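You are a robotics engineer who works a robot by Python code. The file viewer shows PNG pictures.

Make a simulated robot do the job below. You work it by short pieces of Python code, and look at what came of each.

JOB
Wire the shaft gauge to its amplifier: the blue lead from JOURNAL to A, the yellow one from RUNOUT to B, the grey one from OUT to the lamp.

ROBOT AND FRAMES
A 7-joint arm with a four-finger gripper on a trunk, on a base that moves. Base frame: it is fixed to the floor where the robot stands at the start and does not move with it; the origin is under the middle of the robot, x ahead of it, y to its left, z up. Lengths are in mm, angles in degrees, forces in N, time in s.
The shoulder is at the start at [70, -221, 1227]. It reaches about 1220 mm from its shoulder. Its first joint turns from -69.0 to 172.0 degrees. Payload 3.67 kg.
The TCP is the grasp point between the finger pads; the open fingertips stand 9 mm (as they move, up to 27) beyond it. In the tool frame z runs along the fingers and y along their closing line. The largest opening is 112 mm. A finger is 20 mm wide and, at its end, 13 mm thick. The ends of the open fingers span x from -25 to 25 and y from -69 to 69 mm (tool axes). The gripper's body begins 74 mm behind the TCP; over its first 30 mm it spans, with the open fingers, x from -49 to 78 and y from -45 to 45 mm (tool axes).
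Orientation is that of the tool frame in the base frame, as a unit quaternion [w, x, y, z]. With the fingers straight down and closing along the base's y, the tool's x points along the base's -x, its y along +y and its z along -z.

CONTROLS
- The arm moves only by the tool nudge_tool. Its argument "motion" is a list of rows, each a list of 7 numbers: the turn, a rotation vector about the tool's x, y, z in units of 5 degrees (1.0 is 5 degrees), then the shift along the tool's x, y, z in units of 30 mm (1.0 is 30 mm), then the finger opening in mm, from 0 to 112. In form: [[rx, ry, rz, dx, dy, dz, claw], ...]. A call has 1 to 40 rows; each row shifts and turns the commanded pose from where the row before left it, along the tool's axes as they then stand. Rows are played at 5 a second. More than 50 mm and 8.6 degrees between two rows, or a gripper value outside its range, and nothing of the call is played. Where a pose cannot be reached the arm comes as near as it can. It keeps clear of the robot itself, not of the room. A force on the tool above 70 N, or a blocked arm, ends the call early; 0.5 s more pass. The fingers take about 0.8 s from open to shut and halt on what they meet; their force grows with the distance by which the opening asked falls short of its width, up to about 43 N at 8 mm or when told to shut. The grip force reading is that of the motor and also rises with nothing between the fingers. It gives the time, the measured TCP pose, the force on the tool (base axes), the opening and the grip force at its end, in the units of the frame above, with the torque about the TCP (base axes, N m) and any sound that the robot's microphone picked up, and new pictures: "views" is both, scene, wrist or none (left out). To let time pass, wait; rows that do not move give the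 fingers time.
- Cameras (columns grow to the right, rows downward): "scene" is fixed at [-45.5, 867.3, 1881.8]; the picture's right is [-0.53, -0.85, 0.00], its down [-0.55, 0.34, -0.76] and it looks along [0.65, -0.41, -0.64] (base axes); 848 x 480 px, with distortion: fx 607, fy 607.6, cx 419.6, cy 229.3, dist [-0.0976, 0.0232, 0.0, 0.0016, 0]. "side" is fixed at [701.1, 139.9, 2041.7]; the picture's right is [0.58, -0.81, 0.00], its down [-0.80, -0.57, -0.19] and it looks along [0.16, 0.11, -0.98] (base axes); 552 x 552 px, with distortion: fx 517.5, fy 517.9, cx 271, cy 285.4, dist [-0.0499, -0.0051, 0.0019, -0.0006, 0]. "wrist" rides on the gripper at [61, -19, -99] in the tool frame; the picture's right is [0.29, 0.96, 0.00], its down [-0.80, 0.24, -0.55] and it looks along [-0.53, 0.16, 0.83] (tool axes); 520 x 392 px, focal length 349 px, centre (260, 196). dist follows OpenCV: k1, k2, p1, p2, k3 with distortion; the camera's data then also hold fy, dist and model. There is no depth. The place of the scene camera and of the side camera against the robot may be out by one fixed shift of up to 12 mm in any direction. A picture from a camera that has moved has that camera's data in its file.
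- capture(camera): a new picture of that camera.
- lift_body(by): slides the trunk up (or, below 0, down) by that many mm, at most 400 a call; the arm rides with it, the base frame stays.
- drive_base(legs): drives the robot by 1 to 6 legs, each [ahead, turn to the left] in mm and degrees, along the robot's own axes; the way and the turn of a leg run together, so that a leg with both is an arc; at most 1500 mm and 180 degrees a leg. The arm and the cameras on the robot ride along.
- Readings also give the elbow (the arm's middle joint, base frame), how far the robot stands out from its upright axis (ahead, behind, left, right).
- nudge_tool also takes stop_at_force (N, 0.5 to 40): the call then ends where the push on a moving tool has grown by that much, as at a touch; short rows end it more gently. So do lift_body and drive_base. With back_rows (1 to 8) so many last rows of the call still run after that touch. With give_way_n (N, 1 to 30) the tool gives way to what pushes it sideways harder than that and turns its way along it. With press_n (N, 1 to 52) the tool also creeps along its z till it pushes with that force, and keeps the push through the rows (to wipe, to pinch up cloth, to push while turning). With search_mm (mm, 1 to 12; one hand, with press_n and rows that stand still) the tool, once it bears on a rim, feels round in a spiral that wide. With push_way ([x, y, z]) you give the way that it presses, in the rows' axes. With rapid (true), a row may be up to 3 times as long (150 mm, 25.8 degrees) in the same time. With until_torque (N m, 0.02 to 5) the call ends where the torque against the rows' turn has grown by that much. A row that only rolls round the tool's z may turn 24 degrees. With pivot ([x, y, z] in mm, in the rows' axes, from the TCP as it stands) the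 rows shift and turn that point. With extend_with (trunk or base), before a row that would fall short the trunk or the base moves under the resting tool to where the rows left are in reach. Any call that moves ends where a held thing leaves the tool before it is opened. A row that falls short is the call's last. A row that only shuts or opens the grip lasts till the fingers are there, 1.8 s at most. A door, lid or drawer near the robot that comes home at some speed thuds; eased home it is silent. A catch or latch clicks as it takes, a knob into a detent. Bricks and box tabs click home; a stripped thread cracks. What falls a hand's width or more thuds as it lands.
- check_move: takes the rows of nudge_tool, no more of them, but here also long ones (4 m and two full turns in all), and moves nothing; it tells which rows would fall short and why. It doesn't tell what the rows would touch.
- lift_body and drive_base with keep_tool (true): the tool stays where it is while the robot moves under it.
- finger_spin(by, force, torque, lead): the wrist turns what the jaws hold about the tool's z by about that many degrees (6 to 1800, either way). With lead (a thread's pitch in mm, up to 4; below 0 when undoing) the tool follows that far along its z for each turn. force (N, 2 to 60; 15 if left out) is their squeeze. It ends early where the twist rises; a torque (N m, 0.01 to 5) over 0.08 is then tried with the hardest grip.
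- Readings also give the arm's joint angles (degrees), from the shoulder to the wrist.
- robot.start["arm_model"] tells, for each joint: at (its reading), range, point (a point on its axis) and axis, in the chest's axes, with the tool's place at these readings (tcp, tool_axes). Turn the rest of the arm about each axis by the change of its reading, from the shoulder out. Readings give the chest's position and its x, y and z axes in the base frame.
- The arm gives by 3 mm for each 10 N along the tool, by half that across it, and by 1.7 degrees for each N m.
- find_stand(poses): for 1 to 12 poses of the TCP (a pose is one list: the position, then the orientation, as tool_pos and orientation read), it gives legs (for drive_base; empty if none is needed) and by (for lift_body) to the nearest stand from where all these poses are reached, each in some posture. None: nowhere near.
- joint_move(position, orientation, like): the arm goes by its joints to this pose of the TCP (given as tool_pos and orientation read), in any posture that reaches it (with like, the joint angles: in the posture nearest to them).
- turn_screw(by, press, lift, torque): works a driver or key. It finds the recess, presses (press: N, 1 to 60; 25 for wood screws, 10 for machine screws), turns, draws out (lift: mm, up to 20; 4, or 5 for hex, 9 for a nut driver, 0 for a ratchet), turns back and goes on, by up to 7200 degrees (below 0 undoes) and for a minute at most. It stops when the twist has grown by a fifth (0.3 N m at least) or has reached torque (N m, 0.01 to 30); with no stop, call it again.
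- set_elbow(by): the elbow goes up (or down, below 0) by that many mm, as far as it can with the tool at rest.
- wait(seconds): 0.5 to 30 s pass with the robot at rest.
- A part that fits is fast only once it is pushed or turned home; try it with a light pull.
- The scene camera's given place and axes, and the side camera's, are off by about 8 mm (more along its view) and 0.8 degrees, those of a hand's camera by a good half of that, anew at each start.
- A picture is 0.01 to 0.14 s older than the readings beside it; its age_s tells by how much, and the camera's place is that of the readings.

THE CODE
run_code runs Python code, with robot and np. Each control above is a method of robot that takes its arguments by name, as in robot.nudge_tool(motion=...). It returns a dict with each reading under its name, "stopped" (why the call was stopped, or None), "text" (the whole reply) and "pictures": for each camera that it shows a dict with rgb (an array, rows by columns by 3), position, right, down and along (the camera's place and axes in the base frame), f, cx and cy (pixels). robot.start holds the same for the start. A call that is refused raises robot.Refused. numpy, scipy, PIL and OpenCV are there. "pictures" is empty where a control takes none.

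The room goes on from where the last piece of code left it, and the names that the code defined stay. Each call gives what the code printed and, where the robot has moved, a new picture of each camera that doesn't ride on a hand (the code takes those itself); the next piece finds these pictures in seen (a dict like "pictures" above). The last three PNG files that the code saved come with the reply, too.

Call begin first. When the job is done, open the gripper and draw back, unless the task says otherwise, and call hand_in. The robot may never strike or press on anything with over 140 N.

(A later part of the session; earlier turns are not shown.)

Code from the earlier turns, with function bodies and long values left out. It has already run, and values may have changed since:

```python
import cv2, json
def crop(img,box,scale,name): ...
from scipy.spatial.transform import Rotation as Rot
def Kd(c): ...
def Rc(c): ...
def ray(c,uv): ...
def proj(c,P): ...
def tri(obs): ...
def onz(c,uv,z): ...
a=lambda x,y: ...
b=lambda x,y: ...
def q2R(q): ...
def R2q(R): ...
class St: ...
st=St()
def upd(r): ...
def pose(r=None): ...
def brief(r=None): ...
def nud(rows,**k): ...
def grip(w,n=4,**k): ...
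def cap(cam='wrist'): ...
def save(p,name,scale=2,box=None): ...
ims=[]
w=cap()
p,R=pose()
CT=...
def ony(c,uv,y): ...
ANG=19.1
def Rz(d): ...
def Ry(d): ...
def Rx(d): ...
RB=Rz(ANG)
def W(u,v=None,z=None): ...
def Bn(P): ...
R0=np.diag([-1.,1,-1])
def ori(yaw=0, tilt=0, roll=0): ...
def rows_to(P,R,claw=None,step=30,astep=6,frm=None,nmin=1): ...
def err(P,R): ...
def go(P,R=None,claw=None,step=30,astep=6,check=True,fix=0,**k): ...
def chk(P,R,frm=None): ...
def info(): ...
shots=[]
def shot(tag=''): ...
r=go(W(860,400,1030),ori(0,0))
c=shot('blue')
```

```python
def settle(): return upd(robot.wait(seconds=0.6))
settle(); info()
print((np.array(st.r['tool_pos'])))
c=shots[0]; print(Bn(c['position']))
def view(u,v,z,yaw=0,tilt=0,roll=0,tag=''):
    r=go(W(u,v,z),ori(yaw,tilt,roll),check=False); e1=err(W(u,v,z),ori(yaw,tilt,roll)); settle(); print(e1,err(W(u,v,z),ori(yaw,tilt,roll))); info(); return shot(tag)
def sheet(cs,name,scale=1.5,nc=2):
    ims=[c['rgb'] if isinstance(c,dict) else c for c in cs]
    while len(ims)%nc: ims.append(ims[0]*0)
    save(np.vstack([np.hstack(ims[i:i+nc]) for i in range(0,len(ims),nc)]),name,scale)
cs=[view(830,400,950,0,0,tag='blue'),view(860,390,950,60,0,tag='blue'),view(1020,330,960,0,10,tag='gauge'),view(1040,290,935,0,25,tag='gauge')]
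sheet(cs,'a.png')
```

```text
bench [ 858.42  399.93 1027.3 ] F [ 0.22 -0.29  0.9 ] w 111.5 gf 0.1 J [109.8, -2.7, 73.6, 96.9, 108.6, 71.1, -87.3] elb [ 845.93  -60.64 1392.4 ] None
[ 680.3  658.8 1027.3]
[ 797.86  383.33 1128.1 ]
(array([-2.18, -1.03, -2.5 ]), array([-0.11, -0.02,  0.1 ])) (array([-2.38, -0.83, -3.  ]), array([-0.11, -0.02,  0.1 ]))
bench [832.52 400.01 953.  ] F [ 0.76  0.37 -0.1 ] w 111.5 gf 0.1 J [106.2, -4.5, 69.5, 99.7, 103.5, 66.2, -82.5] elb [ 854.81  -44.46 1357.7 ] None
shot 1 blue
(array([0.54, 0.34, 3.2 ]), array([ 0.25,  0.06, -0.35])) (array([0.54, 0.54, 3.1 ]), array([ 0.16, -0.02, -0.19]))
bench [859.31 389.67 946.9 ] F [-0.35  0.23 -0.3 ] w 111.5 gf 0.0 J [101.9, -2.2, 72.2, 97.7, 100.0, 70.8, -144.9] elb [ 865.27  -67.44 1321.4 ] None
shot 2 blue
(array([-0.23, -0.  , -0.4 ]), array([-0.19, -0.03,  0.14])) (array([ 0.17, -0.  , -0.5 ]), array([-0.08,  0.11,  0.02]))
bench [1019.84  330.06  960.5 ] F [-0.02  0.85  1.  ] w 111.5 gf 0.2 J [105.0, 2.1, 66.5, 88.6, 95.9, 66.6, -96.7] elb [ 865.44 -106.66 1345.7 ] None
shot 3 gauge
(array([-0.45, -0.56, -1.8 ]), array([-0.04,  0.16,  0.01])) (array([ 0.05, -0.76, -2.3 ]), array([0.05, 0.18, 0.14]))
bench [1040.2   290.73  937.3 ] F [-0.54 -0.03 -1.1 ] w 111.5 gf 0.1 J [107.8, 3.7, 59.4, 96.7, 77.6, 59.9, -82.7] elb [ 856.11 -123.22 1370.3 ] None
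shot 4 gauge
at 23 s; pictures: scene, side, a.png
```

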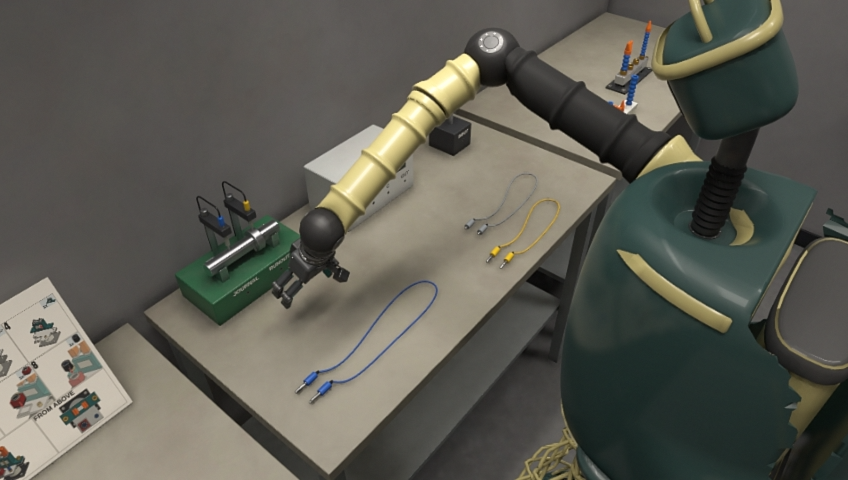

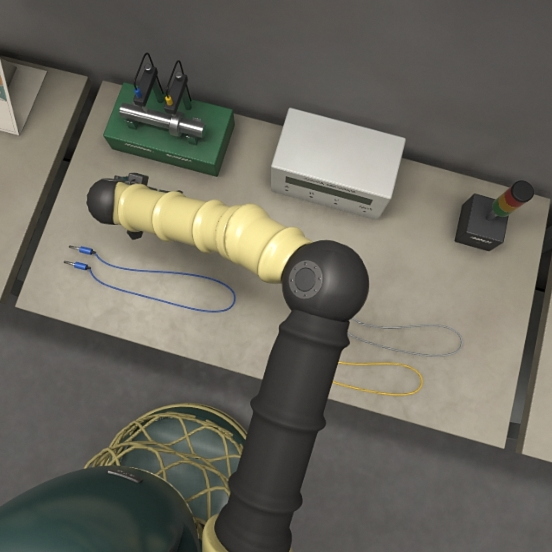

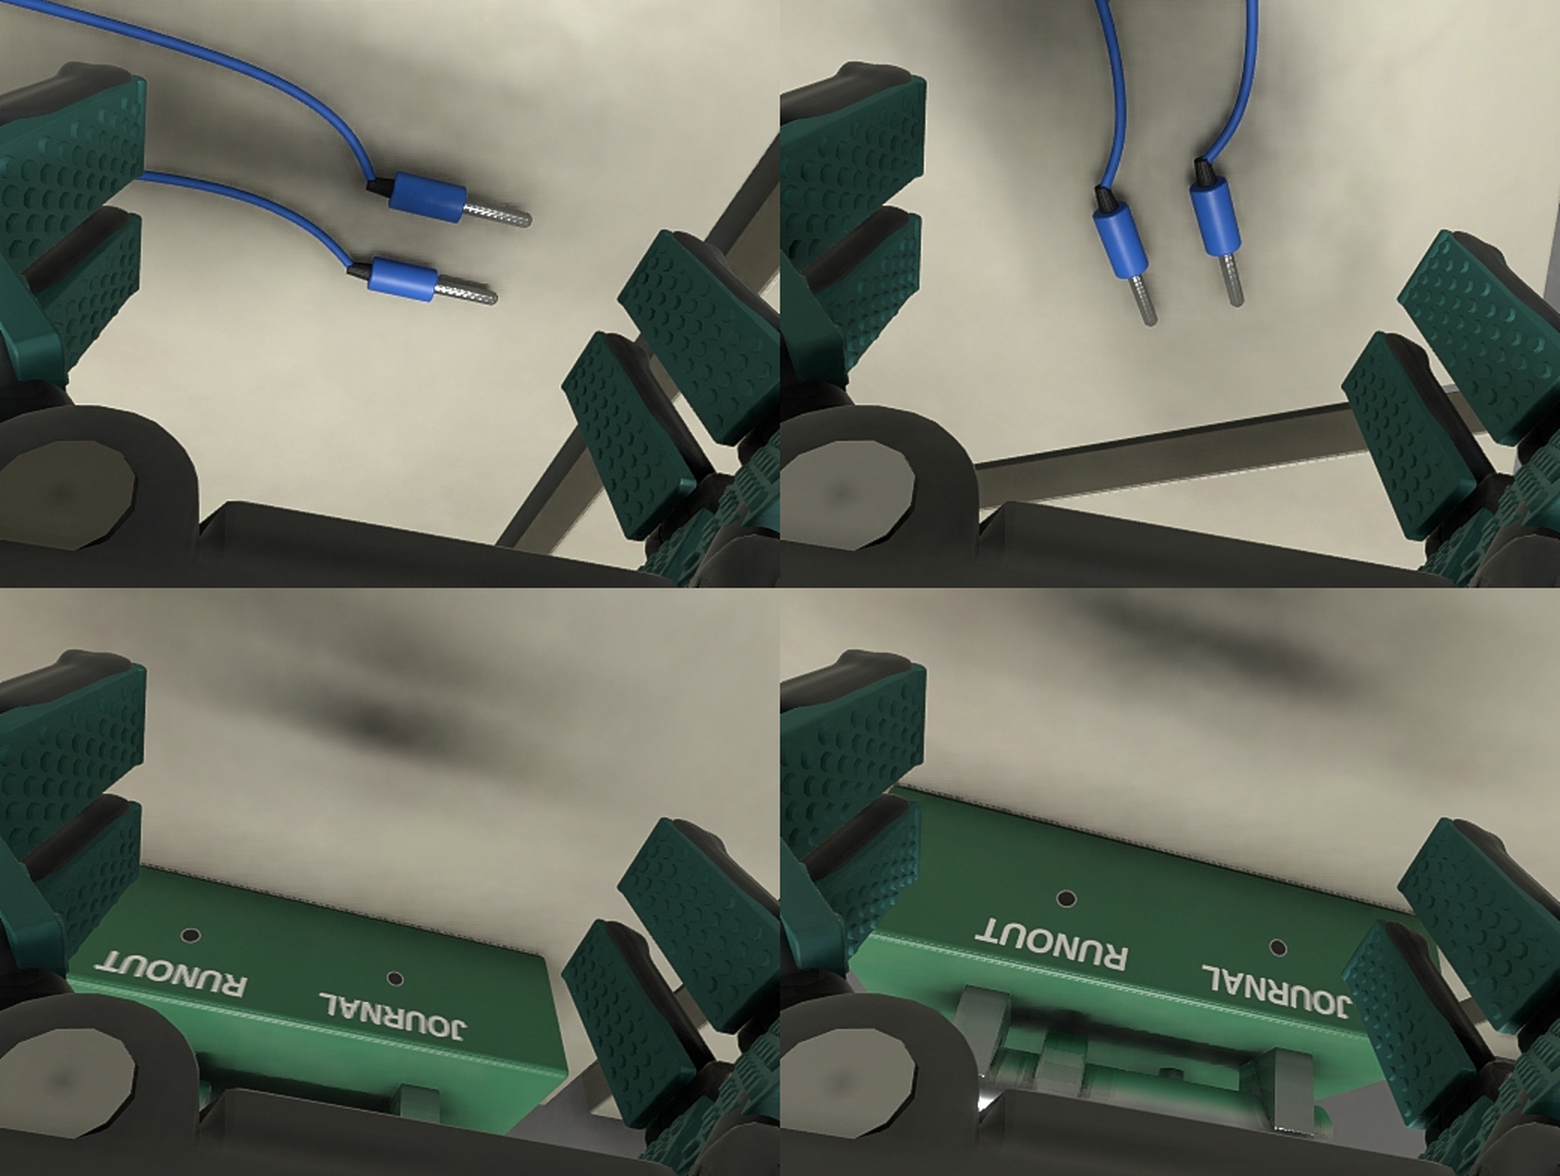

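```python
cs=[view(1060,290,950,-25,25,tag='gauge'),view(1050,250,950,20,20,tag='gauge'),view(1030,-40,945,0,25,tag='amp'),view(1030,-160,945,0,25,tag='amp')]
sheet(cs,'a.png')
cs=[view(1010,-110,960,20,15,tag='amp'),view(1030,-460,945,0,25,tag='lamp'),view(880,-195,950,0,0,tag='grey'),view(780,-150,950,0,0,tag='yellow')]
sheet(cs,'b.png')
```

```text
(array([ 0.95, -0.21,  1.4 ]), array([ 0.09,  0.09, -0.48])) (array([ 0.75, -0.21,  1.6 ]), array([ 0.09,  0.09, -0.48]))
bench [1059.36  290.45  948.4 ] F [ 1.38 -0.9   0.3 ] w 111.5 gf 0.0 J [107.8, -0.6, 59.7, 89.1, 84.7, 69.6, -65.9] elb [ 856.78  -79.11 1365.2 ] None
shot 5 gauge
(array([ 0.09, -0.08,  1.1 ]), array([-0.01, -0.1 ,  0.31])) (array([-0.01,  0.22,  1.  ]), array([ 0.07, -0.09,  0.57]))
bench [1049.94  249.79  949.  ] F [-0.73 -0.28 -1.  ] w 111.5 gf 0.2 J [107.4, 11.4, 61.0, 98.0, 84.4, 54.2, -111.2] elb [ 852.38 -191.14 1361.  ] None
shot 6 gauge
(array([-2.21, -0.06, -0.7 ]), array([-0.2 , -0.09, -0.16])) (array([-0.91, -0.26, -0.7 ]), array([-0.09, -0.07, -0.14]))
bench [1030.95  -40.05  945.7 ] F [0.16 0.16 0.1 ] w 111.5 gf 0.0 J [113.7, 38.3, 50.6, 116.0, 68.6, 54.4, -96.2] elb [ 751.34 -420.29 1375.1 ] None
shot 7 amp
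(array([-0.85,  0.84,  0.3 ]), array([-0.09, -0.07, -0.14])) (array([-1.05,  1.94,  0.  ]), array([-0.09, -0.07, -0.14]))
bench [1030.35 -162.18  945.  ] F [-0.19  0.38  0.2 ] w 111.5 gf 0.0 J [117.1, 50.3, 45.5, 116.5, 69.2, 51.1, -108.2] elb [ 672.78 -499.55 1366.4 ] None
shot 8 amp
(array([ 1.69, -3.55,  0.8 ]), array([0.03, 0.12, 0.12])) (array([ 1.29, -3.25,  0.9 ]), array([-0.08,  0.08,  0.11]))
bench [1009.84 -106.5   959.1 ] F [-0.35  0.23  0.4 ] w 111.5 gf 0.0 J [118.1, 46.1, 47.6, 114.5, 88.2, 52.0, -135.7] elb [ 692.72 -475.87 1381.3 ] None
shot 9 amp
(array([1.92, 2.46, 0.9 ]), array([ 0.37, -0.11, -0.04])) (array([1.72, 2.36, 1.2 ]), array([ 0.37, -0.11, -0.04]))
bench [1027.61 -461.67  943.8 ] F [-0.47  0.16 -0.3 ] w 111.5 gf 0.0 J [124.2, 73.4, 39.2, 102.7, 82.5, 48.7, -150.3] elb [ 505.09 -603.92 1301.4 ] None
shot 10 lamp
(array([-1.94, -0.51, -3.9 ]), array([-0.4 ,  0.28,  0.21])) (array([-2.94, -1.71, -3.4 ]), array([-0.51,  0.26,  0.21]))
bench [ 883.34 -194.34  953.4 ] F [ 0.12 -0.57  0.8 ] w 111.5 gf 0.0 J [124.2, 57.5, 41.8, 123.9, 95.2, 64.8, -123.1] elb [ 609.56 -540.62 1369.7 ] None
shot 11 grey
(array([ 0.44,  1.79, -0.1 ]), array([ 0.36, -0.06, -0.24])) (array([ 0.74,  1.79, -0.3 ]), array([ 0.36, -0.06, -0.24]))
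bench [ 778.71 -151.45  950.3 ] F [-0.81  1.34 -0.2 ] w 111.5 gf 0.1 J [126.2, 58.7, 40.4, 137.8, 89.6, 65.4, -110.1] elb [ 597.49 -544.59 1373.9 ] None
shot 12 yellow
at 44 s; pictures: scene, side, a.png, b.png
```

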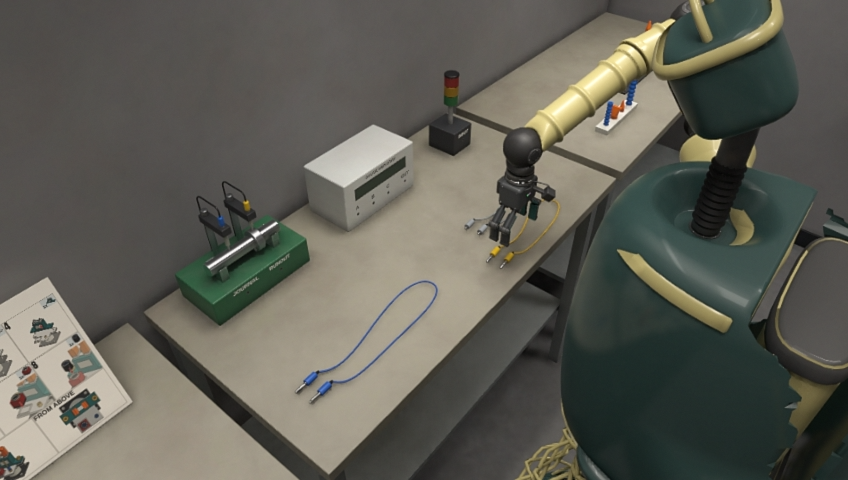

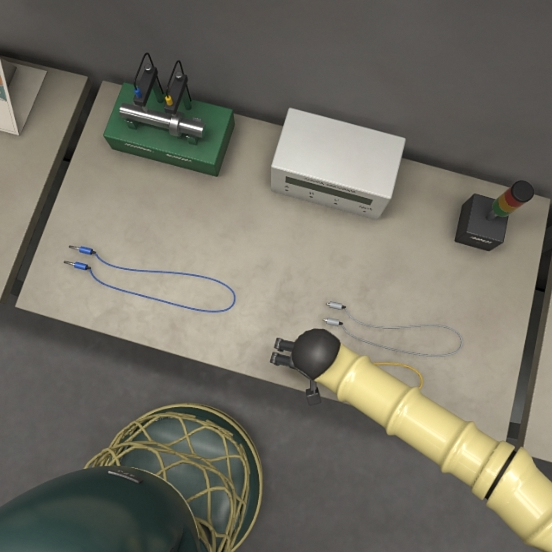

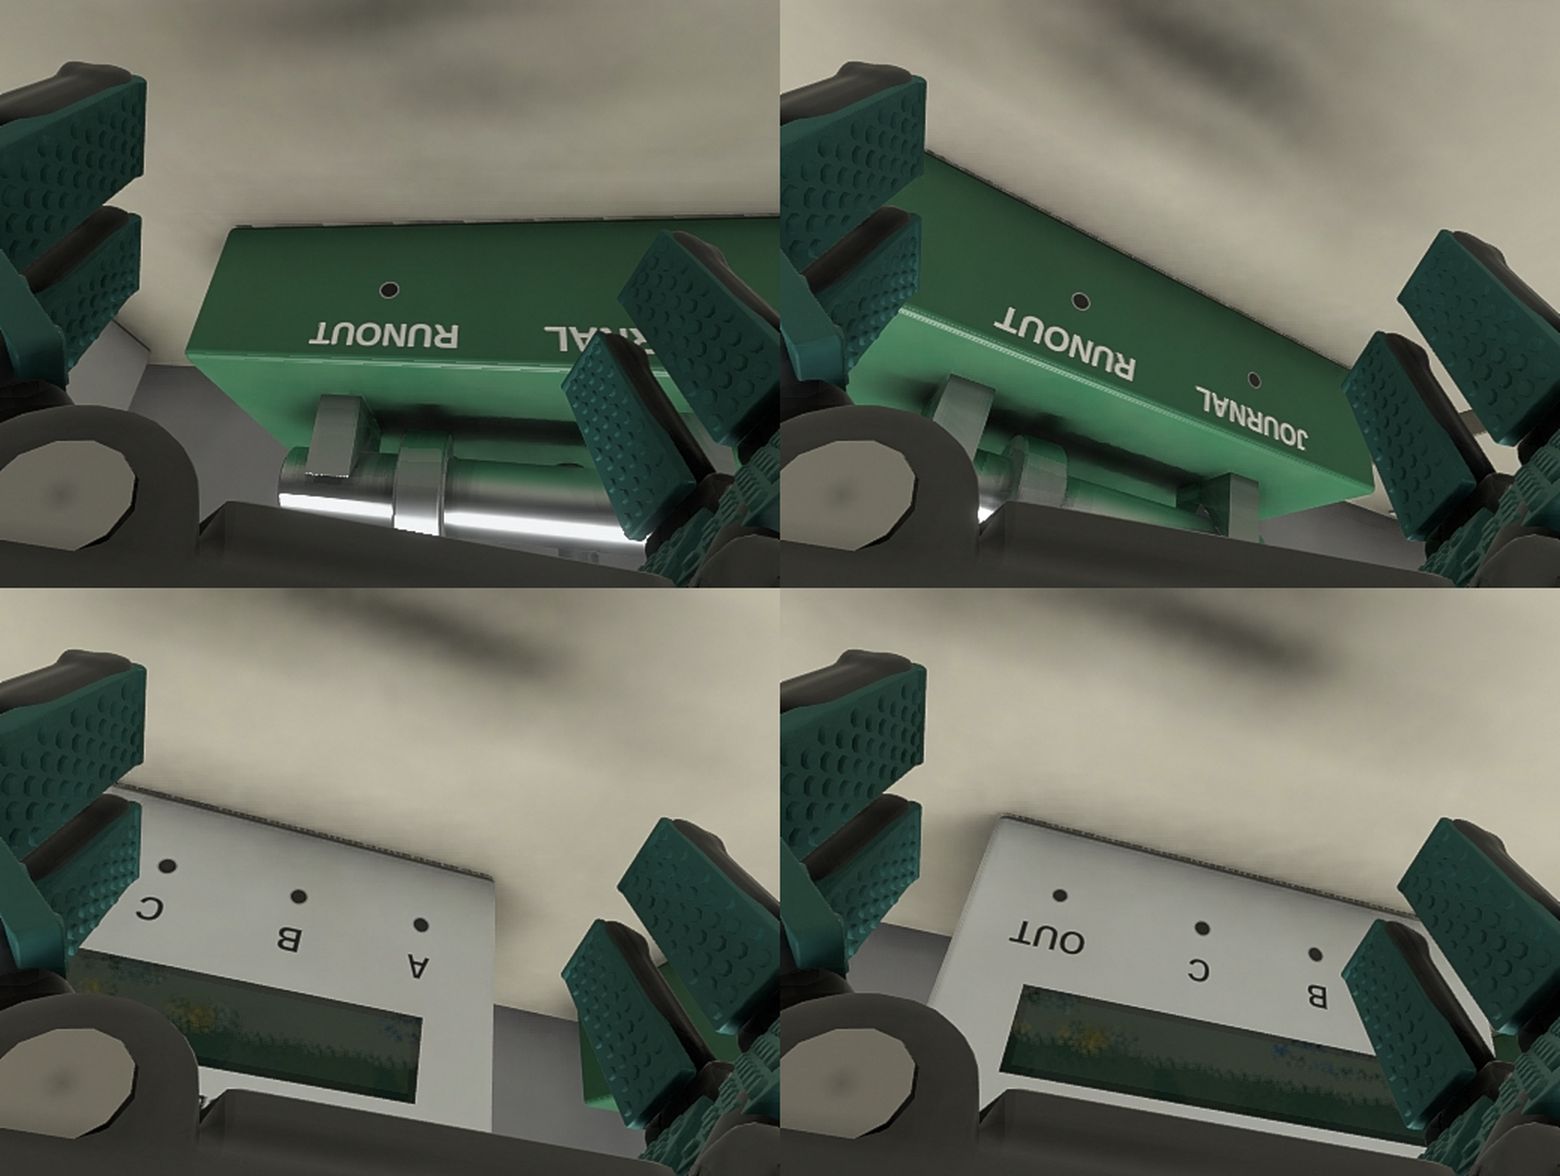

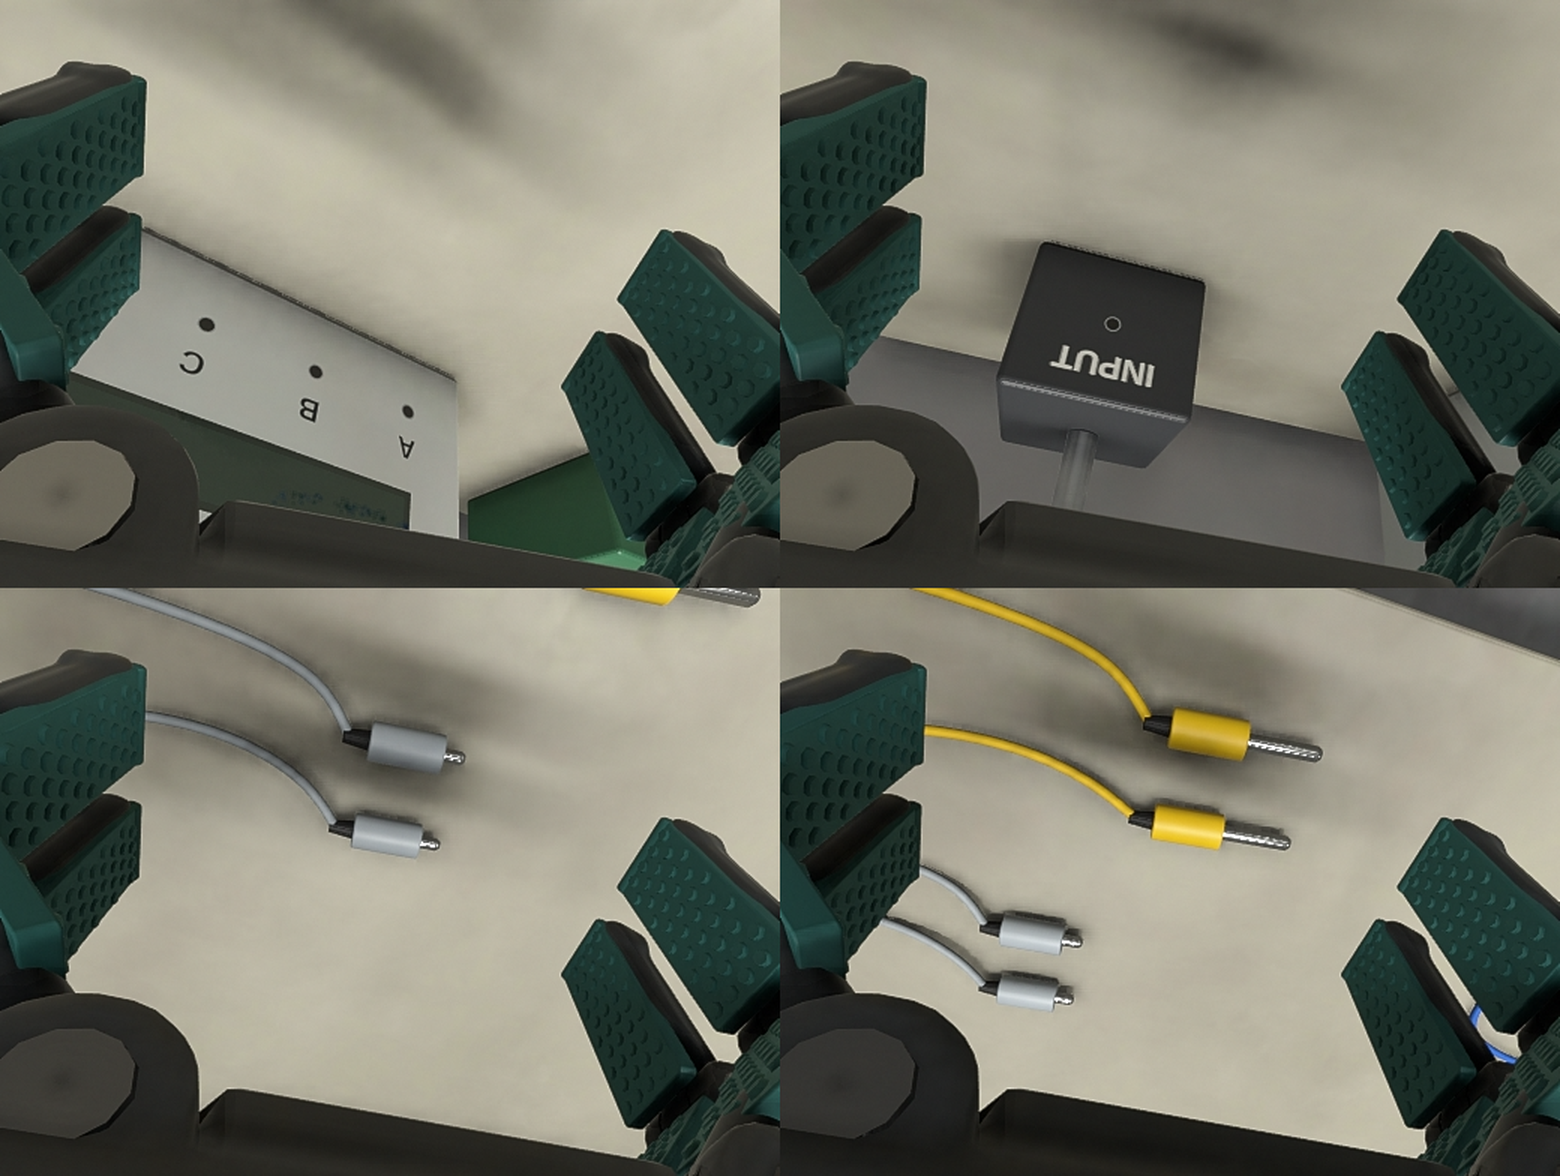

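```python
go(W(850,-200,1000),ori(0,10),check=False)
cs=[view(1050,-440,950,-25,15,tag='lamp'),view(1050,-490,950,20,30,tag='lamp')]
go(W(1000,-400,990),ori(0,15),check=False)
cs+=[view(1030,-160,940,-25,15,tag='amp'),view(1040,-30,940,-20,30,tag='amp')]
sheet(cs,'a.png')
```

```text
(array([-1.43,  1.5 ,  1.2 ]), array([-0.06,  0.08, -0.13])) (array([-1.43,  1.2 ,  1.5 ]), array([-0.06,  0.19, -0.13]))
bench [1050.96 -441.6   948.5 ] F [-0.1 -0.6  0. ] w 111.5 gf 0.0 J [122.5, 63.1, 39.1, 97.4, 88.7, 58.3, -124.5] elb [ 573.97 -568.51 1339.9 ] None
shot 13 lamp
(array([ 3.23, -6.95,  1.8 ]), array([ 1.01, -2.71,  8.  ])) (array([ 3.33, -8.75,  0.1 ]), array([ 1.14, -2.42,  8.07]))
bench [1049.71 -480.64  949.9 ] F [-0.61 -0.53 -0.3 ] w 111.5 gf 0.2 J [109.2, 76.6, 57.9, 97.1, 89.8, 48.9, -172.5] elb [ 493.06 -610.87 1258.6 ] None
shot 14 lamp
(array([2.65, 1.14, 1.2 ]), array([-0.08, -0.26, -0.12])) (array([2.45, 0.84, 1.4 ]), array([-0.04, -0.15, -0.35]))
bench [1027.41 -159.99  938.6 ] F [-0.12  0.25 -0.2 ] w 111.5 gf 0.1 J [108.2, 49.3, 58.0, 111.1, 79.1, 67.6, -92.8] elb [ 700.53 -489.68 1320.7 ] None
shot 15 amp
(array([-0.74,  1.16, -0.3 ]), array([-0.16, -0.09,  0.13])) (array([-0.74,  1.06, -0.2 ]), array([-0.27, -0.2 ,  0.1 ]))
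bench [1040.35  -31.24  940.2 ] F [-1.08 -0.05  1.2 ] w 111.5 gf 0.1 J [106.3, 36.2, 58.7, 114.8, 61.5, 70.1, -74.3] elb [ 777.27 -400.7  1334.2 ] None
shot 16 amp
at 57 s; pictures: scene, side, a.png
```

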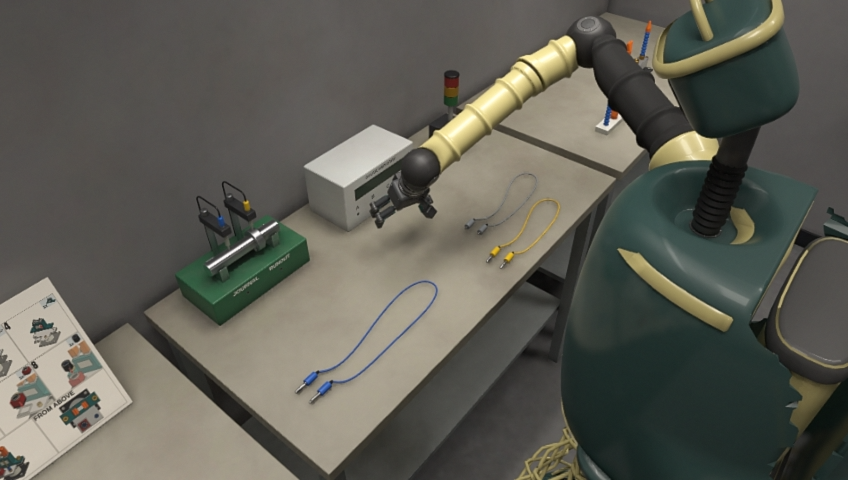

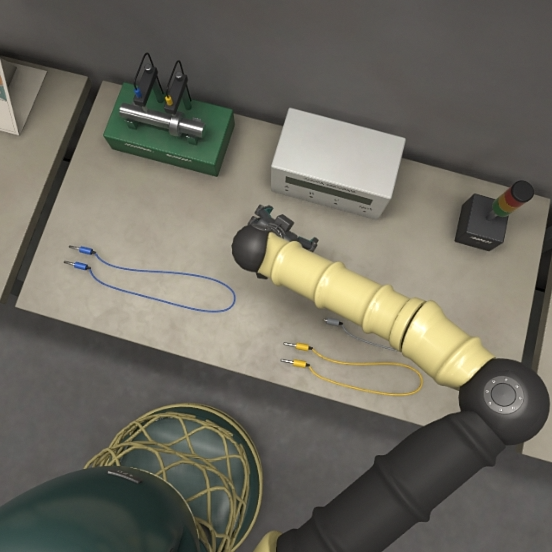

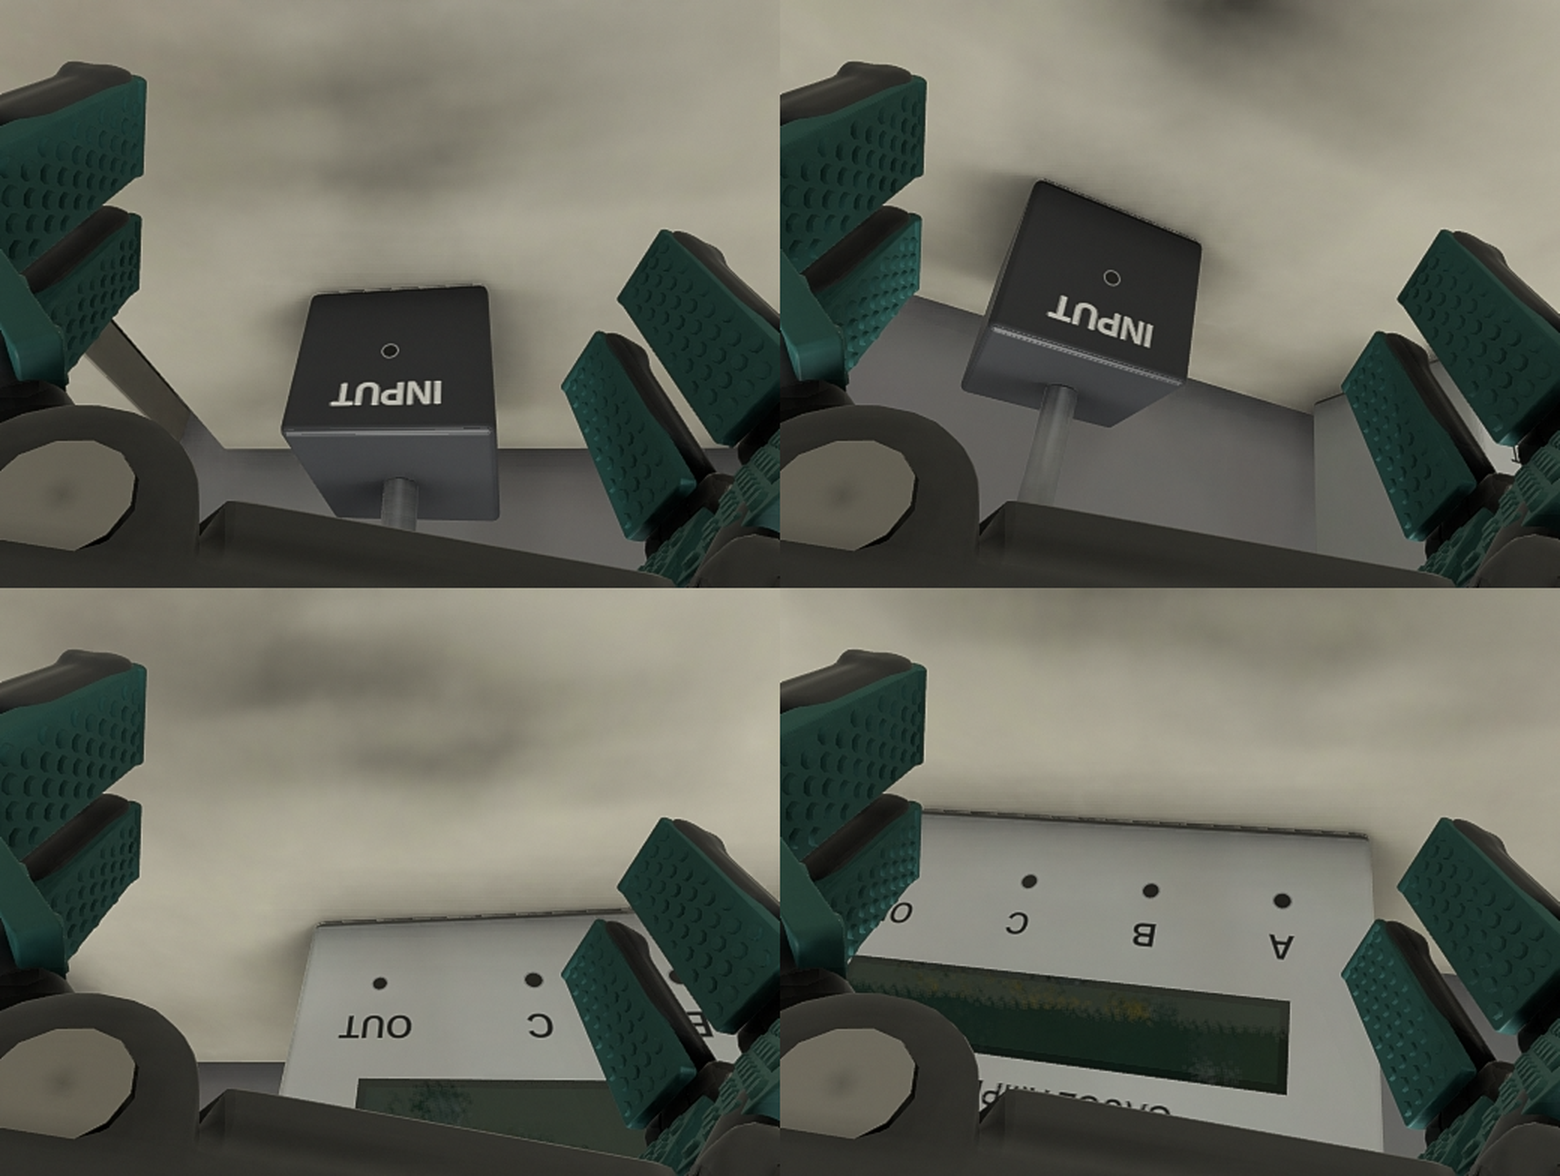

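```python
from scipy.optimize import least_squares
def S(x,y): return ((x%780)/1.5-1/6,(y%588)/1.5-1/6)
raw={3:{'RUN':(190,935),'JOU':(395,978)},4:{'RUN':(1066,898),'JOU':(1278,947)},5:{'RUN':(389,290)},6:{'RUN':(1080,301),'JOU':(1254,380)},
7:{'C':(167,866),'B':(299,896),'A':(421,925)},8:{'OUT':(1060,896),'C':(1202,928),'B':(1315,954)},9:{'C':(206,324),'B':(316,371),'A':(407,411)},10:{'LAMP':(1112,324)},
13:{'LAMP':(390,351)},14:{'LAMP':(1111,278)},15:{'OUT':(380,983),'C':(533,980)},16:{'C':(1029,881),'B':(1151,890),'A':(1282,901)}}
from scipy.ndimage import map_coordinates
def refine(img,uv,ring):
    g=img.astype(float)[...,0] if ring else img.astype(float).mean(2)
    x0,y0=int(round(uv[0])),int(round(uv[1])); h=9
    yy,xx=np.mgrid[y0-h:y0+h+1,x0-h:x0+h+1]; G=g[yy,xx]
    def f(p,ret=False):
        dx,dy=xx-p[0],yy-p[1]; r=np.sqrt((p[2]*dx+p[3]*dy)**2+(p[3]*dx+p[4]*dy)**2); sc=2/(p[2]+p[4]); d=(r-1)*sc
        ins=1/(1+np.exp(np.clip(d/0.35,-30,30))); A=np.stack([ins,1-ins,np.exp(-(d/0.7)**2),dx/10,dy/10],-1).reshape(-1,5)
        co=np.linalg.lstsq(A,G.ravel(),rcond=None)[0]; return A@co-G.ravel()
    best=min((least_squares(f,[uv[0],uv[1],1/r0,0,1/r0]) for r0 in (4.2,5.5)),key=lambda o:o.cost)
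    p=best.x; return p[:2],1/np.linalg.eigvalsh([[p[2],p[3]],[p[3],p[4]]])
obs=[]
for i,d in raw.items():
    for k,xy in d.items():
        uv,ax=refine(shots[i]['rgb'],S(*xy),k in('RUN','JOU','LAMP')); obs.append((i,k,uv)); print(i,k,uv,uv-S(*xy),ax)
def colcent(img,uv,col):
    im=img.astype(float); 
    m={'b':im[...,2]-im[...,0],'y':im[...,0]-im[...,2]-30}[col]>25
    m=cv2.morphologyEx(m.astype(np.uint8),cv2.MORPH_OPEN,np.ones((9,9),np.uint8))
    n,lab,stt,cen=cv2.connectedComponentsWithStats(m); j=1+np.argmin(np.linalg.norm(cen[1:]-uv,axis=1)); return cen[j]
for i,k,uv in ((0,'b1',(694/2.5,270/2.5)),(0,'b2',(730/2.5,141/2.5)),(1,'b1',S(402,279)),(1,'b2',S(427,197)),(2,'b1',S(1121,240)),(2,'b2',S(1215,216))):
    u=colcent(shots[i]['rgb'],np.array(uv),'b'); print(i,k,u,u-uv); obs.append((i,k,u))
# nominal camera in the tool frame, averaged
Cp0=np.mean([c['R'].T@(c['position']-c['p']) for c in shots],0); CR0=Rot.from_matrix([c['R'].T@Rc(c) for c in shots]).mean().as_matrix()
print(Cp0,np.std([c['R'].T@(c['position']-c['p']) for c in shots],0),CR0)
def mk(p,R,Cp,CR,f=349.2):
    M=R@CR; return {'position':p+R@Cp,'right':M[:,0],'down':M[:,1],'along':M[:,2],'f':f,'cx':259.5,'cy':195.5}
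def BA(obs,usef=False):
    names=sorted({k for _,k,_ in obs}); ids=sorted({i for i,_,_ in obs})
    P0=[tri([(shots[i],uv) for i,kk,uv in obs if kk==k])[0] for k in names]
    def un(x):
        Cp=Cp0+x[:3];CR=CR0@Rot.from_rotvec(np.radians(x[3:6])).as_matrix(); P=x[7:7+3*len(names)].reshape(-1,3); D=x[7+3*len(names):].reshape(-1,6); return Cp,CR,349.2+x[6],P,D
    def f(x):
        Cp,CR,ff,P,D=un(x); res=[]
        cams={i:(shots[i]['p']+D[j,:3],shots[i]['R']@Rot.from_rotvec(np.radians(D[j,3:])).as_matrix()) for j,i in enumerate(ids)}
        for i,k,uv in obs:
            p,R=cams[i]; q=CR.T@(R.T@(P[names.index(k)]-p)-Cp); res+=list((ff*q[:2]/q[2]+[259.5,195.5]-uv)/(0.6 if k[0].islower() else 0.2))
        return np.r_[res,x[:3]/3,x[3:6]/0.5,x[6]/(3 if usef else .01),(D/[.3,.3,.3,.1,.1,.1]).ravel()]
    o=least_squares(f,np.r_[np.zeros(7),np.ravel(P0),np.zeros(6*len(ids))]); Cp,CR,ff,P,D=un(o.x)
    sd=np.sqrt(np.diag(np.linalg.inv(o.jac.T@o.jac)))
    print('cost',2*o.cost,'dof',len(o.fun)-len(o.x),'x',o.x[:7],'sd',sd[:7],'D',D.std(0))
    for j,k in enumerate(names): print(k,Bn(P[j]),sd[7+3*j:10+3*j])
    return Cp,CR,dict(zip(names,P))
_=BA(obs,True)
Cp,CR,PT=BA(obs)
```

```text
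3 RUN [126.66 231.16] [ 0.16 -0.01] [6.15 4.47]
3 JOU [263.01 260.04] [-0.16  0.21] [5.38 4.27]
4 RUN [190.54 206.76] [0.04 0.26] [6.26 5.33]
4 JOU [331.71 239.43] [-0.12  0.26] [5.89 4.73]
5 RUN [259.14 192.88] [-0.03 -0.29] [6.17 4.97]
6 RUN [200.12 200.48] [ 0.28 -0.02] [6.23 4.83]
6 JOU [315.74 252.94] [-0.09 -0.23] [5.35 3.47]
7 C [111.1  185.05] [-0.07 -0.11] [5.58 4.33]
7 B [198.73 205.37] [-0.44  0.2 ] [5.   4.25]
7 A [280.21 224.23] [-0.29 -0.27] [4.77 3.97]
8 OUT [186.24 204.6 ] [-0.26 -0.57] [4.38 3.7 ]
8 C [281.13 226.47] [-0.04 -0.03] [4.73 3.95]
8 B [356.51 243.9 ] [0.01 0.06] [4.67 3.54]
9 C [137.33 215.97] [0.16 0.14] [4.99 3.97]
9 B [210.08 247.43] [-0.42  0.26] [5.17 4.07]
9 A [271.52 274.02] [0.35 0.19] [4.97 3.43]
10 LAMP [221.37 215.62] [ 0.21 -0.21] [4.95 4.33]
13 LAMP [259.6  233.44] [-0.23 -0.39] [5.31 4.16]
14 LAMP [220.88 184.86] [ 0.38 -0.3 ] [5.28 4.36]
15 OUT [252.81 263.17] [-0.35  0.01] [4.3  3.53]
15 C [355.38 260.89] [ 0.22 -0.27] [5.46 4.39]
16 C [165.78 195.19] [-0.05  0.02] [4.84 3.84]
16 B [246.75 201.4 ] [-0.41  0.24] [4.94 4.25]
16 A [334.45 208.15] [-0.05 -0.35] [5.4  4.59]
0 b1 [276.89 107.6 ] [-0.71 -0.4 ]
0 b2 [291.4   56.53] [-0.6   0.13]
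1 b1 [268.31 186.23] [0.48 0.4 ]
1 b2 [285.26 131.37] [0.76 0.21]
2 b1 [227.67 161.92] [0.51 2.09]
2 b2 [290.74 146.04] [0.91 2.21]
[  61.38  -17.74 -100.05] [0.83 0.65 0.71] [[ 0.29 -0.8  -0.53]
 [ 0.96  0.24  0.16]
 [-0.   -0.55  0.83]]
cost 53.23730277533653 dof 33 x [-1.71  1.72 -0.94 -0.13 -0.61  0.17  0.52] sd [1.41 1.18 1.84 0.2  0.26 0.15 2.41] D [0.21 0.22 0.24 0.05 0.07 0.05]
A [1153.17    1.76  893.16] [1.11 0.71 1.43]
B [1153.33  -58.16  893.24] [0.86 0.6  1.48]
C [1153.53 -118.02  893.29] [0.73 0.61 1.53]
JOU [1152.23  367.57  892.83] [0.92 0.87 1.65]
LAMP [1162.05 -463.26  889.2 ] [1.1  0.76 1.64]
OUT [1154.84 -187.95  892.95] [1.65 0.74 1.59]
RUN [1153.07  267.05  892.55] [0.82 0.61 1.57]
b1 [886.35 422.06 863.31] [0.62 0.74 2.99]
b2 [847.65 420.66 862.81] [0.56 0.6  2.95]
cost 53.284083997523986 dof 33 x [-1.94  1.81 -0.72 -0.12 -0.61  0.17  0.  ] sd [0.94 1.1  1.52 0.2  0.26 0.15 0.01] D [0.21 0.22 0.24 0.05 0.07 0.05]
A [1153.16    1.77  893.22] [1.11 0.71 1.4 ]
B [1153.33  -58.15  893.3 ] [0.86 0.6  1.45]
C [1153.52 -118.02  893.35] [0.73 0.61 1.51]
JOU [1152.23  367.58  892.9 ] [0.92 0.87 1.62]
LAMP [1162.05 -463.25  889.26] [1.1  0.76 1.62]
OUT [1154.9  -187.96  892.98] [1.63 0.73 1.58]
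RUN [1153.07  267.07  892.61] [0.82 0.61 1.54]
b1 [886.33 422.05 863.44] [0.61 0.74 2.93]
b2 [847.65 420.66 862.95] [0.56 0.6  2.88]
at 57 s; pictures: none, as the robot has not moved
```

```python
for i,c in enumerate(shots):
    print(i,c['R'].T@(c['position']-c['p'])-Cp0, np.degrees(Rot.from_matrix(c['R'].T@Rc(c)@CR0.T).as_rotvec()), 'world',c['position']-c['p']-c['R']@Cp0)
for c in shots:
    c['p_r'],c['R_r']=c['p'],c['R']
    c['R']=Rc(c)@CR0.T; c['p']=c['position']-c['R']@Cp0
Cp2,CR2,PT2=BA(obs)
```

```text
0 [-0.4   1.41 -0.81] [ 0.16 -0.19  0.06] world [-0.08  1.46  0.81]
1 [1.6  0.19 0.5 ] [-0.07  0.08 -0.12] world [-1.58 -0.34 -0.5 ]
2 [-1.    0.75 -0.47] [ 0.08  0.04 -0.1 ] world [-0.55  1.12  0.47]
3 [0.12 0.06 0.26] [ 0.03  0.09 -0.01] world [-0.09  0.03 -0.28]
4 [ 0.87 -1.14  1.26] [-0.07  0.03 -0.04] world [ 0.13 -1.16 -1.51]
5 [-0.49 -0.83  0.67] [ 0.11  0.03 -0.02] world [ 0.65 -0.89 -0.4 ]
6 [-0.23 -0.33 -0.22] [-0.18 -0.02 -0.15] world [ 0.32 -0.17  0.29]
7 [ 1.51 -0.58  0.04] [-0.05 -0.13 -0.  ] world [-1.08 -0.99 -0.67]
8 [0.26 0.67 0.4 ] [ 0.01 -0.    0.15] world [-0.28  0.61 -0.47]
9 [ 0.22 -0.39 -1.62] [ 0.04 -0.01  0.16] world [-0.24 -0.7   1.51]
10 [-1.38 -0.69 -0.88] [ 0.05 -0.02 -0.03] world [ 1.06 -0.35  1.38]
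11 [-0.79 -0.12 -0.11] [-0.1   0.06  0.07] world [0.79 0.14 0.12]
12 [0.76 0.42 0.63] [-0.13  0.16  0.05] world [-0.86  0.14 -0.63]
13 [-0.93 -0.14  0.11] [ 0.19 -0.03 -0.02] world [ 0.9  -0.23  0.14]
14 [ 0.46 -0.47  0.89] [-0.1  -0.12 -0.09] world [ 0.24 -0.4  -1.01]
15 [ 0.06  0.58 -0.04] [-0.04  0.06  0.06] world [-0.02  0.59  0.02]
16 [-0.65  0.62 -0.6 ] [ 0.08 -0.04  0.03] world [0.27 0.61 0.85]
cost 41.85879305116136 dof 33 x [-2.56  0.87  1.05  0.31 -0.21  0.28  0.  ] sd [0.94 1.12 1.51 0.2  0.26 0.15 0.01] D [0.19 0.2  0.21 0.04 0.07 0.04]
A [1152.1     1.77  891.04] [1.1  0.72 1.39]
B [1153.1   -57.97  890.53] [0.86 0.6  1.44]
C [1153.6  -117.81  890.28] [0.73 0.6  1.49]
JOU [1149.83  366.68  890.45] [0.9  0.87 1.6 ]
LAMP [1159.84 -463.61  888.02] [1.08 0.75 1.6 ]
OUT [1154.05 -187.54  890.02] [1.64 0.74 1.58]
RUN [1151.09  267.    889.94] [0.81 0.61 1.52]
b1 [886.69 424.24 855.76] [0.62 0.76 2.97]
b2 [847.   422.65 855.65] [0.56 0.61 2.92]
at 57 s; pictures: none, as the robot has not moved
```

```python
def avgpose(c):
    Rc_=Rc(c)@CR0.T; pc=c['position']-Rc_@Cp0
    c['R']=Rot.from_matrix([Rc_,c['R_r']]).mean().as_matrix(); c['p']=(pc+c['p_r'])/2
for c in shots: avgpose(c)
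Cp,CR,PT=BA(obs)
def shot(tag=''):
    r=robot.capture(camera='wrist'); c=dict(r['pictures']['wrist']); 
    c['p_r'],c['R_r']=pose(); avgpose(c); c['tag']=tag; shots.append(c); print('shot',len(shots)-1,tag); return c
def cam(c): return mk(c['p'],c['R'],Cp,CR)
go(W(1000,100,930),ori(0,0),claw=14); settle(); info()
go(W(1000,100,905),ori(0,0)); settle(); info()
r=nud([[0,0,0,0,0,1/30,14]]*35,stop_at_force=3); print(r['text'])
settle(); info(); print(st.r['text'])
```

```text
cost 28.449439751238433 dof 33 x [-2.25  1.37  0.15  0.09 -0.42  0.23  0.  ] sd [0.94 1.11 1.51 0.2  0.26 0.15 0.01] D [0.16 0.17 0.15 0.04 0.05 0.04]
A [1152.63    1.78  892.14] [1.1  0.71 1.4 ]
B [1153.22  -58.05  891.93] [0.86 0.6  1.45]
C [1153.56 -117.9   891.83] [0.73 0.6  1.5 ]
JOU [1151.02  367.14  891.69] [0.91 0.87 1.61]
LAMP [1160.93 -463.42  888.66] [1.09 0.75 1.61]
OUT [1154.48 -187.74  891.52] [1.64 0.73 1.58]
RUN [1152.07  267.05  891.29] [0.81 0.61 1.53]
b1 [886.49 423.14 859.69] [0.62 0.75 2.95]
b2 [847.32 421.65 859.39] [0.56 0.6  2.9 ]
ERR [-2.57 -2.89  0.2 ] [-0.02  0.11 -0.01] time: 59.5
tool_pos: [914.8, 424.6, 929.8]
orientation: [0.001, -0.166, 0.986, 0.0]
ft_force: [0.3, 0.3, -0.1]
moment: [0.0, -0.02, 0.01]
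grip_width: 13.5
grip_force: 0.1
joint angles: [101.2, 26.2, 67.2, 102.2, 96.4, 70.7, -108.2]
elbow: [885.9, -33.6, 1308.1]
joints allow a turn about the tool's z of: [320.0, -60.0]
trunk travel left (down, up): [-675.0, 165.0]
robot x, y, heading: [237.6, 201.7, 18.2]
stands out: [770.0, 280.0, 300.0, 508.0]
chest position: [236.5, 199.9, 1227.2]
chest axes: [[0.9506, 0.3104, -0.0003], [-0.3104, 0.9506, 0.0003], [0.0003, -0.0002, 1.0]]
bench [1003.34  101.79  929.8 ] F [ 0.16 -0.16  0.3 ] w 13.5 gf 0.1 J [101.2, 26.2, 67.2, 102.2, 96.3, 70.7, -108.2] elb [ 826.14 -321.63 1308.1 ] None
ERR [ 1.53 -0.39 -3.1 ] [-0.02  0.11 -0.01] time: 60.8
tool_pos: [910.7, 422.1, 908.1]
orientation: [0.001, -0.166, 0.986, 0.0]
ft_force: [-1.1, -1.1, 0.7]
moment: [0.01, -0.02, -0.01]
grip_width: 13.5
grip_force: 0.0
joint angles: [100.0, 26.1, 66.1, 102.4, 94.8, 69.2, -107.6]
elbow: [888.0, -29.5, 1294.6]
joints allow a turn about the tool's z of: [280.0, -60.0]
trunk travel left (down, up): [-675.0, 165.0]
robot x, y, heading: [237.7, 201.7, 18.2]
stands out: [765.0, 280.0, 300.0, 508.0]
chest position: [236.0, 199.9, 1227.3]
chest axes: [[0.9506, 0.3103, 0.0001], [-0.3103, 0.9506, 0.0002], [-0.0001, -0.0002, 1.0]]
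bench [998.9  100.58 907.8 ] F [ 0.25 -0.19 -0.7 ] w 13.5 gf 0.1 J [100.0, 26.1, 66.1, 102.4, 94.8, 69.2, -107.5] elb [ 829.46 -318.45 1294.6 ] None
time: 68.2
tool_pos: [911.5, 419.9, 877.2]
orientation: [0.001, -0.166, 0.986, 0.0]
ft_force: [-0.1, -0.5, 1.0]
moment: [0.04, 0.02, 0.0]
grip_width: 13.5
grip_force: 0.1
joint angles: [98.2, 25.6, 64.9, 101.6, 93.1, 67.4, -107.3]
elbow: [889.4, -24.3, 1280.8]
joints allow a turn about the tool's z of: [280.0, -60.0]
trunk travel left (down, up): [-675.0, 165.0]
robot x, y, heading: [237.6, 201.7, 18.2]
stands out: [765.0, 280.0, 300.0, 504.0]
chest position: [236.3, 199.9, 1227.2]
chest axes: [[0.9506, 0.3103, -0.0002], [-0.3103, 0.9506, 0.0003], [0.0002, -0.0002, 1.0]]
stopped in row 31: the force on the tool changed by as much as was asked; the commanded pose now lies on the row's line, as far along as the tool got
bench [998.81  98.49 877.2 ] F [-0.89 -0.43  0.3 ] w 13.5 gf 0.1 J [98.2, 25.6, 64.9, 101.6, 93.1, 67.4, -107.3] elb [ 832.49 -313.99 1280.8 ] None
time: 68.8
tool_pos: [911.6, 419.9, 877.2]
orientation: [0.001, -0.166, 0.986, 0.0]
ft_force: [-0.7, -0.7, 0.3]
mean force: [-0.46, 0.18, 0.33]
moment: [-0.03, 0.01, -0.02]
grip_width: 13.5
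grip_force: 0.1
joint angles: [98.2, 25.6, 64.9, 101.6, 93.1, 67.4, -107.3]
elbow: [889.4, -24.3, 1280.8]
trunk travel left (down, up): [-675.0, 165.0]
robot x, y, heading: [237.6, 201.7, 18.2]
stands out: [765.0, 280.0, 300.0, 504.0]
chest position: [236.3, 199.9, 1227.2]
chest axes: [[0.9506, 0.3103, -0.0002], [-0.3103, 0.9506, 0.0003], [0.0002, -0.0002, 1.0]]
at 69 s; pictures: scene, side
```

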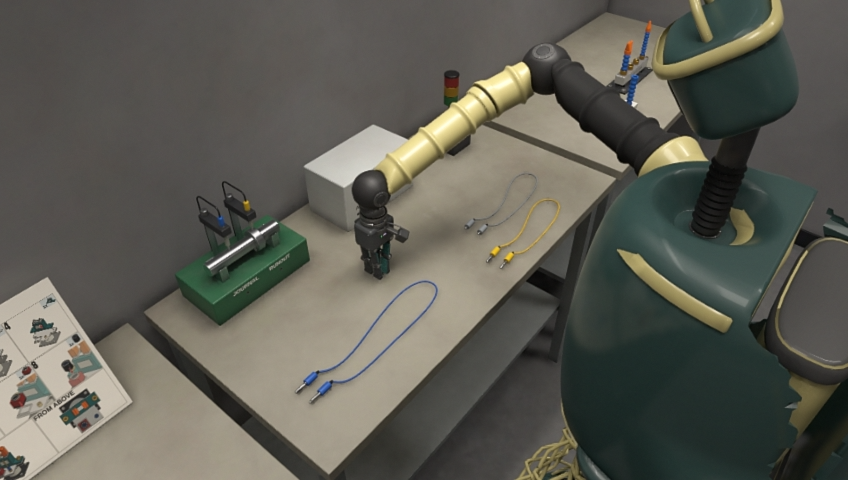

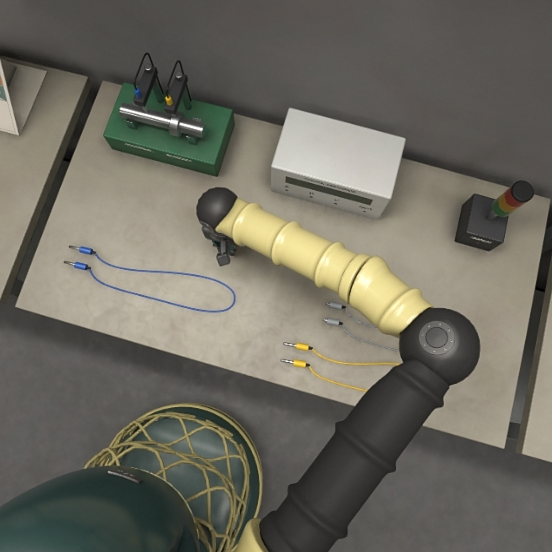

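```python
def goto(P,R=None,tol=0.8,n=4,**k):
    R=pose()[1] if R is None else R
    r=go(P,R,check=False,**k)
    if r['stopped']: return r
    for i in range(n):
        e,ea=err(P,R)
        if np.linalg.norm(e)<tol and np.linalg.norm(ea)<0.4: break
        p,Rm=pose(); g=0.7
        rows=[[*(Rm.T@ea*g/5),*(Rm.T@e*g/30),st.claw],[0,0,0,0,0,0,st.claw]]
        r=nud(rows)
    e,ea=err(P,R); print('goto',i,'err',Bn(e),ea); return r
def shift(d,n=None,step=10,claw=None,**k):
    # d in bench axes
    p,R=pose(); dt=R.T@W(d); n=n or max(1,int(np.ceil(np.linalg.norm(d)/step)))
    return nud([[0,0,0,*(dt/n/30),st.claw if claw is None else claw]]*n,**k)
shift([0,0,35])
goto(W(1070,-88,910),ori(0,0)); info()
goto(W(1092,-88,910),ori(0,0)); info()
r=shift([32,0,0],step=1,stop_at_force=2.5); print(r['text']); info()
c=shot('touch'); save(c,'a.png',2)
save(cap('scene'),'b.png',5,(300,100,470,280))
```

```text
goto 2 err [-0.49  0.45 -0.4 ] [-0.09 -0.13  0.34]
bench [1070.49  -88.45  910.4 ] F [-0.32 -0.31 -0.6 ] w 13.5 gf 0.0 J [100.6, 39.6, 63.8, 96.0, 96.6, 70.0, -127.3] elb [ 767.94 -422.76 1290.9 ] None
goto 3 err [ 1.06 -1.14  0.5 ] [0.19 0.26 0.23]
bench [1090.94  -86.86  909.5 ] F [ 1.01  0.18 -0.6 ] w 13.5 gf 0.0 J [100.2, 38.0, 64.0, 92.8, 97.2, 70.2, -129.1] elb [ 776.09 -412.67 1287.9 ] None
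time: 80.2
tool_pos: [1075.5, 277.7, 910.7]
orientation: [0.002, -0.164, 0.986, -0.002]
ft_force: [-0.4, -0.3, -0.3]
moment: [-0.01, -0.05, 0.04]
grip_width: 13.5
grip_force: 0.1
joint angles: [99.8, 37.0, 64.2, 90.2, 97.9, 70.3, -130.7]
elbow: [869.1, -128.4, 1288.1]
joints allow a turn about the tool's z of: [330.0, -40.0]
trunk travel left (down, up): [-678.0, 162.0]
robot x, y, heading: [237.6, 201.7, 18.2]
stands out: [884.0, 280.0, 300.0, 605.0]
chest position: [235.8, 199.7, 1230.3]
chest axes: [[0.9506, 0.3103, -0.0002], [-0.3103, 0.9506, 0.0005], [0.0004, -0.0004, 1.0]]
stopped in row 17: the force on the tool changed by as much as was asked; the commanded pose now lies on the row's line, as far along as the tool got
bench [1107.16  -89.51  910.7 ] F [-0.48 -0.15 -0.3 ] w 13.5 gf 0.1 J [99.8, 37.0, 64.2, 90.2, 97.9, 70.3, -130.7] elb [ 779.24 -405.72 1288.1 ] stopped in row 17: the force on the tool changed by as much as was asked; the commanded pose now lies on the row's line, as far along as the tool got
shot 17 touch
at 80 s; pictures: scene, side, a.png, b.png
```

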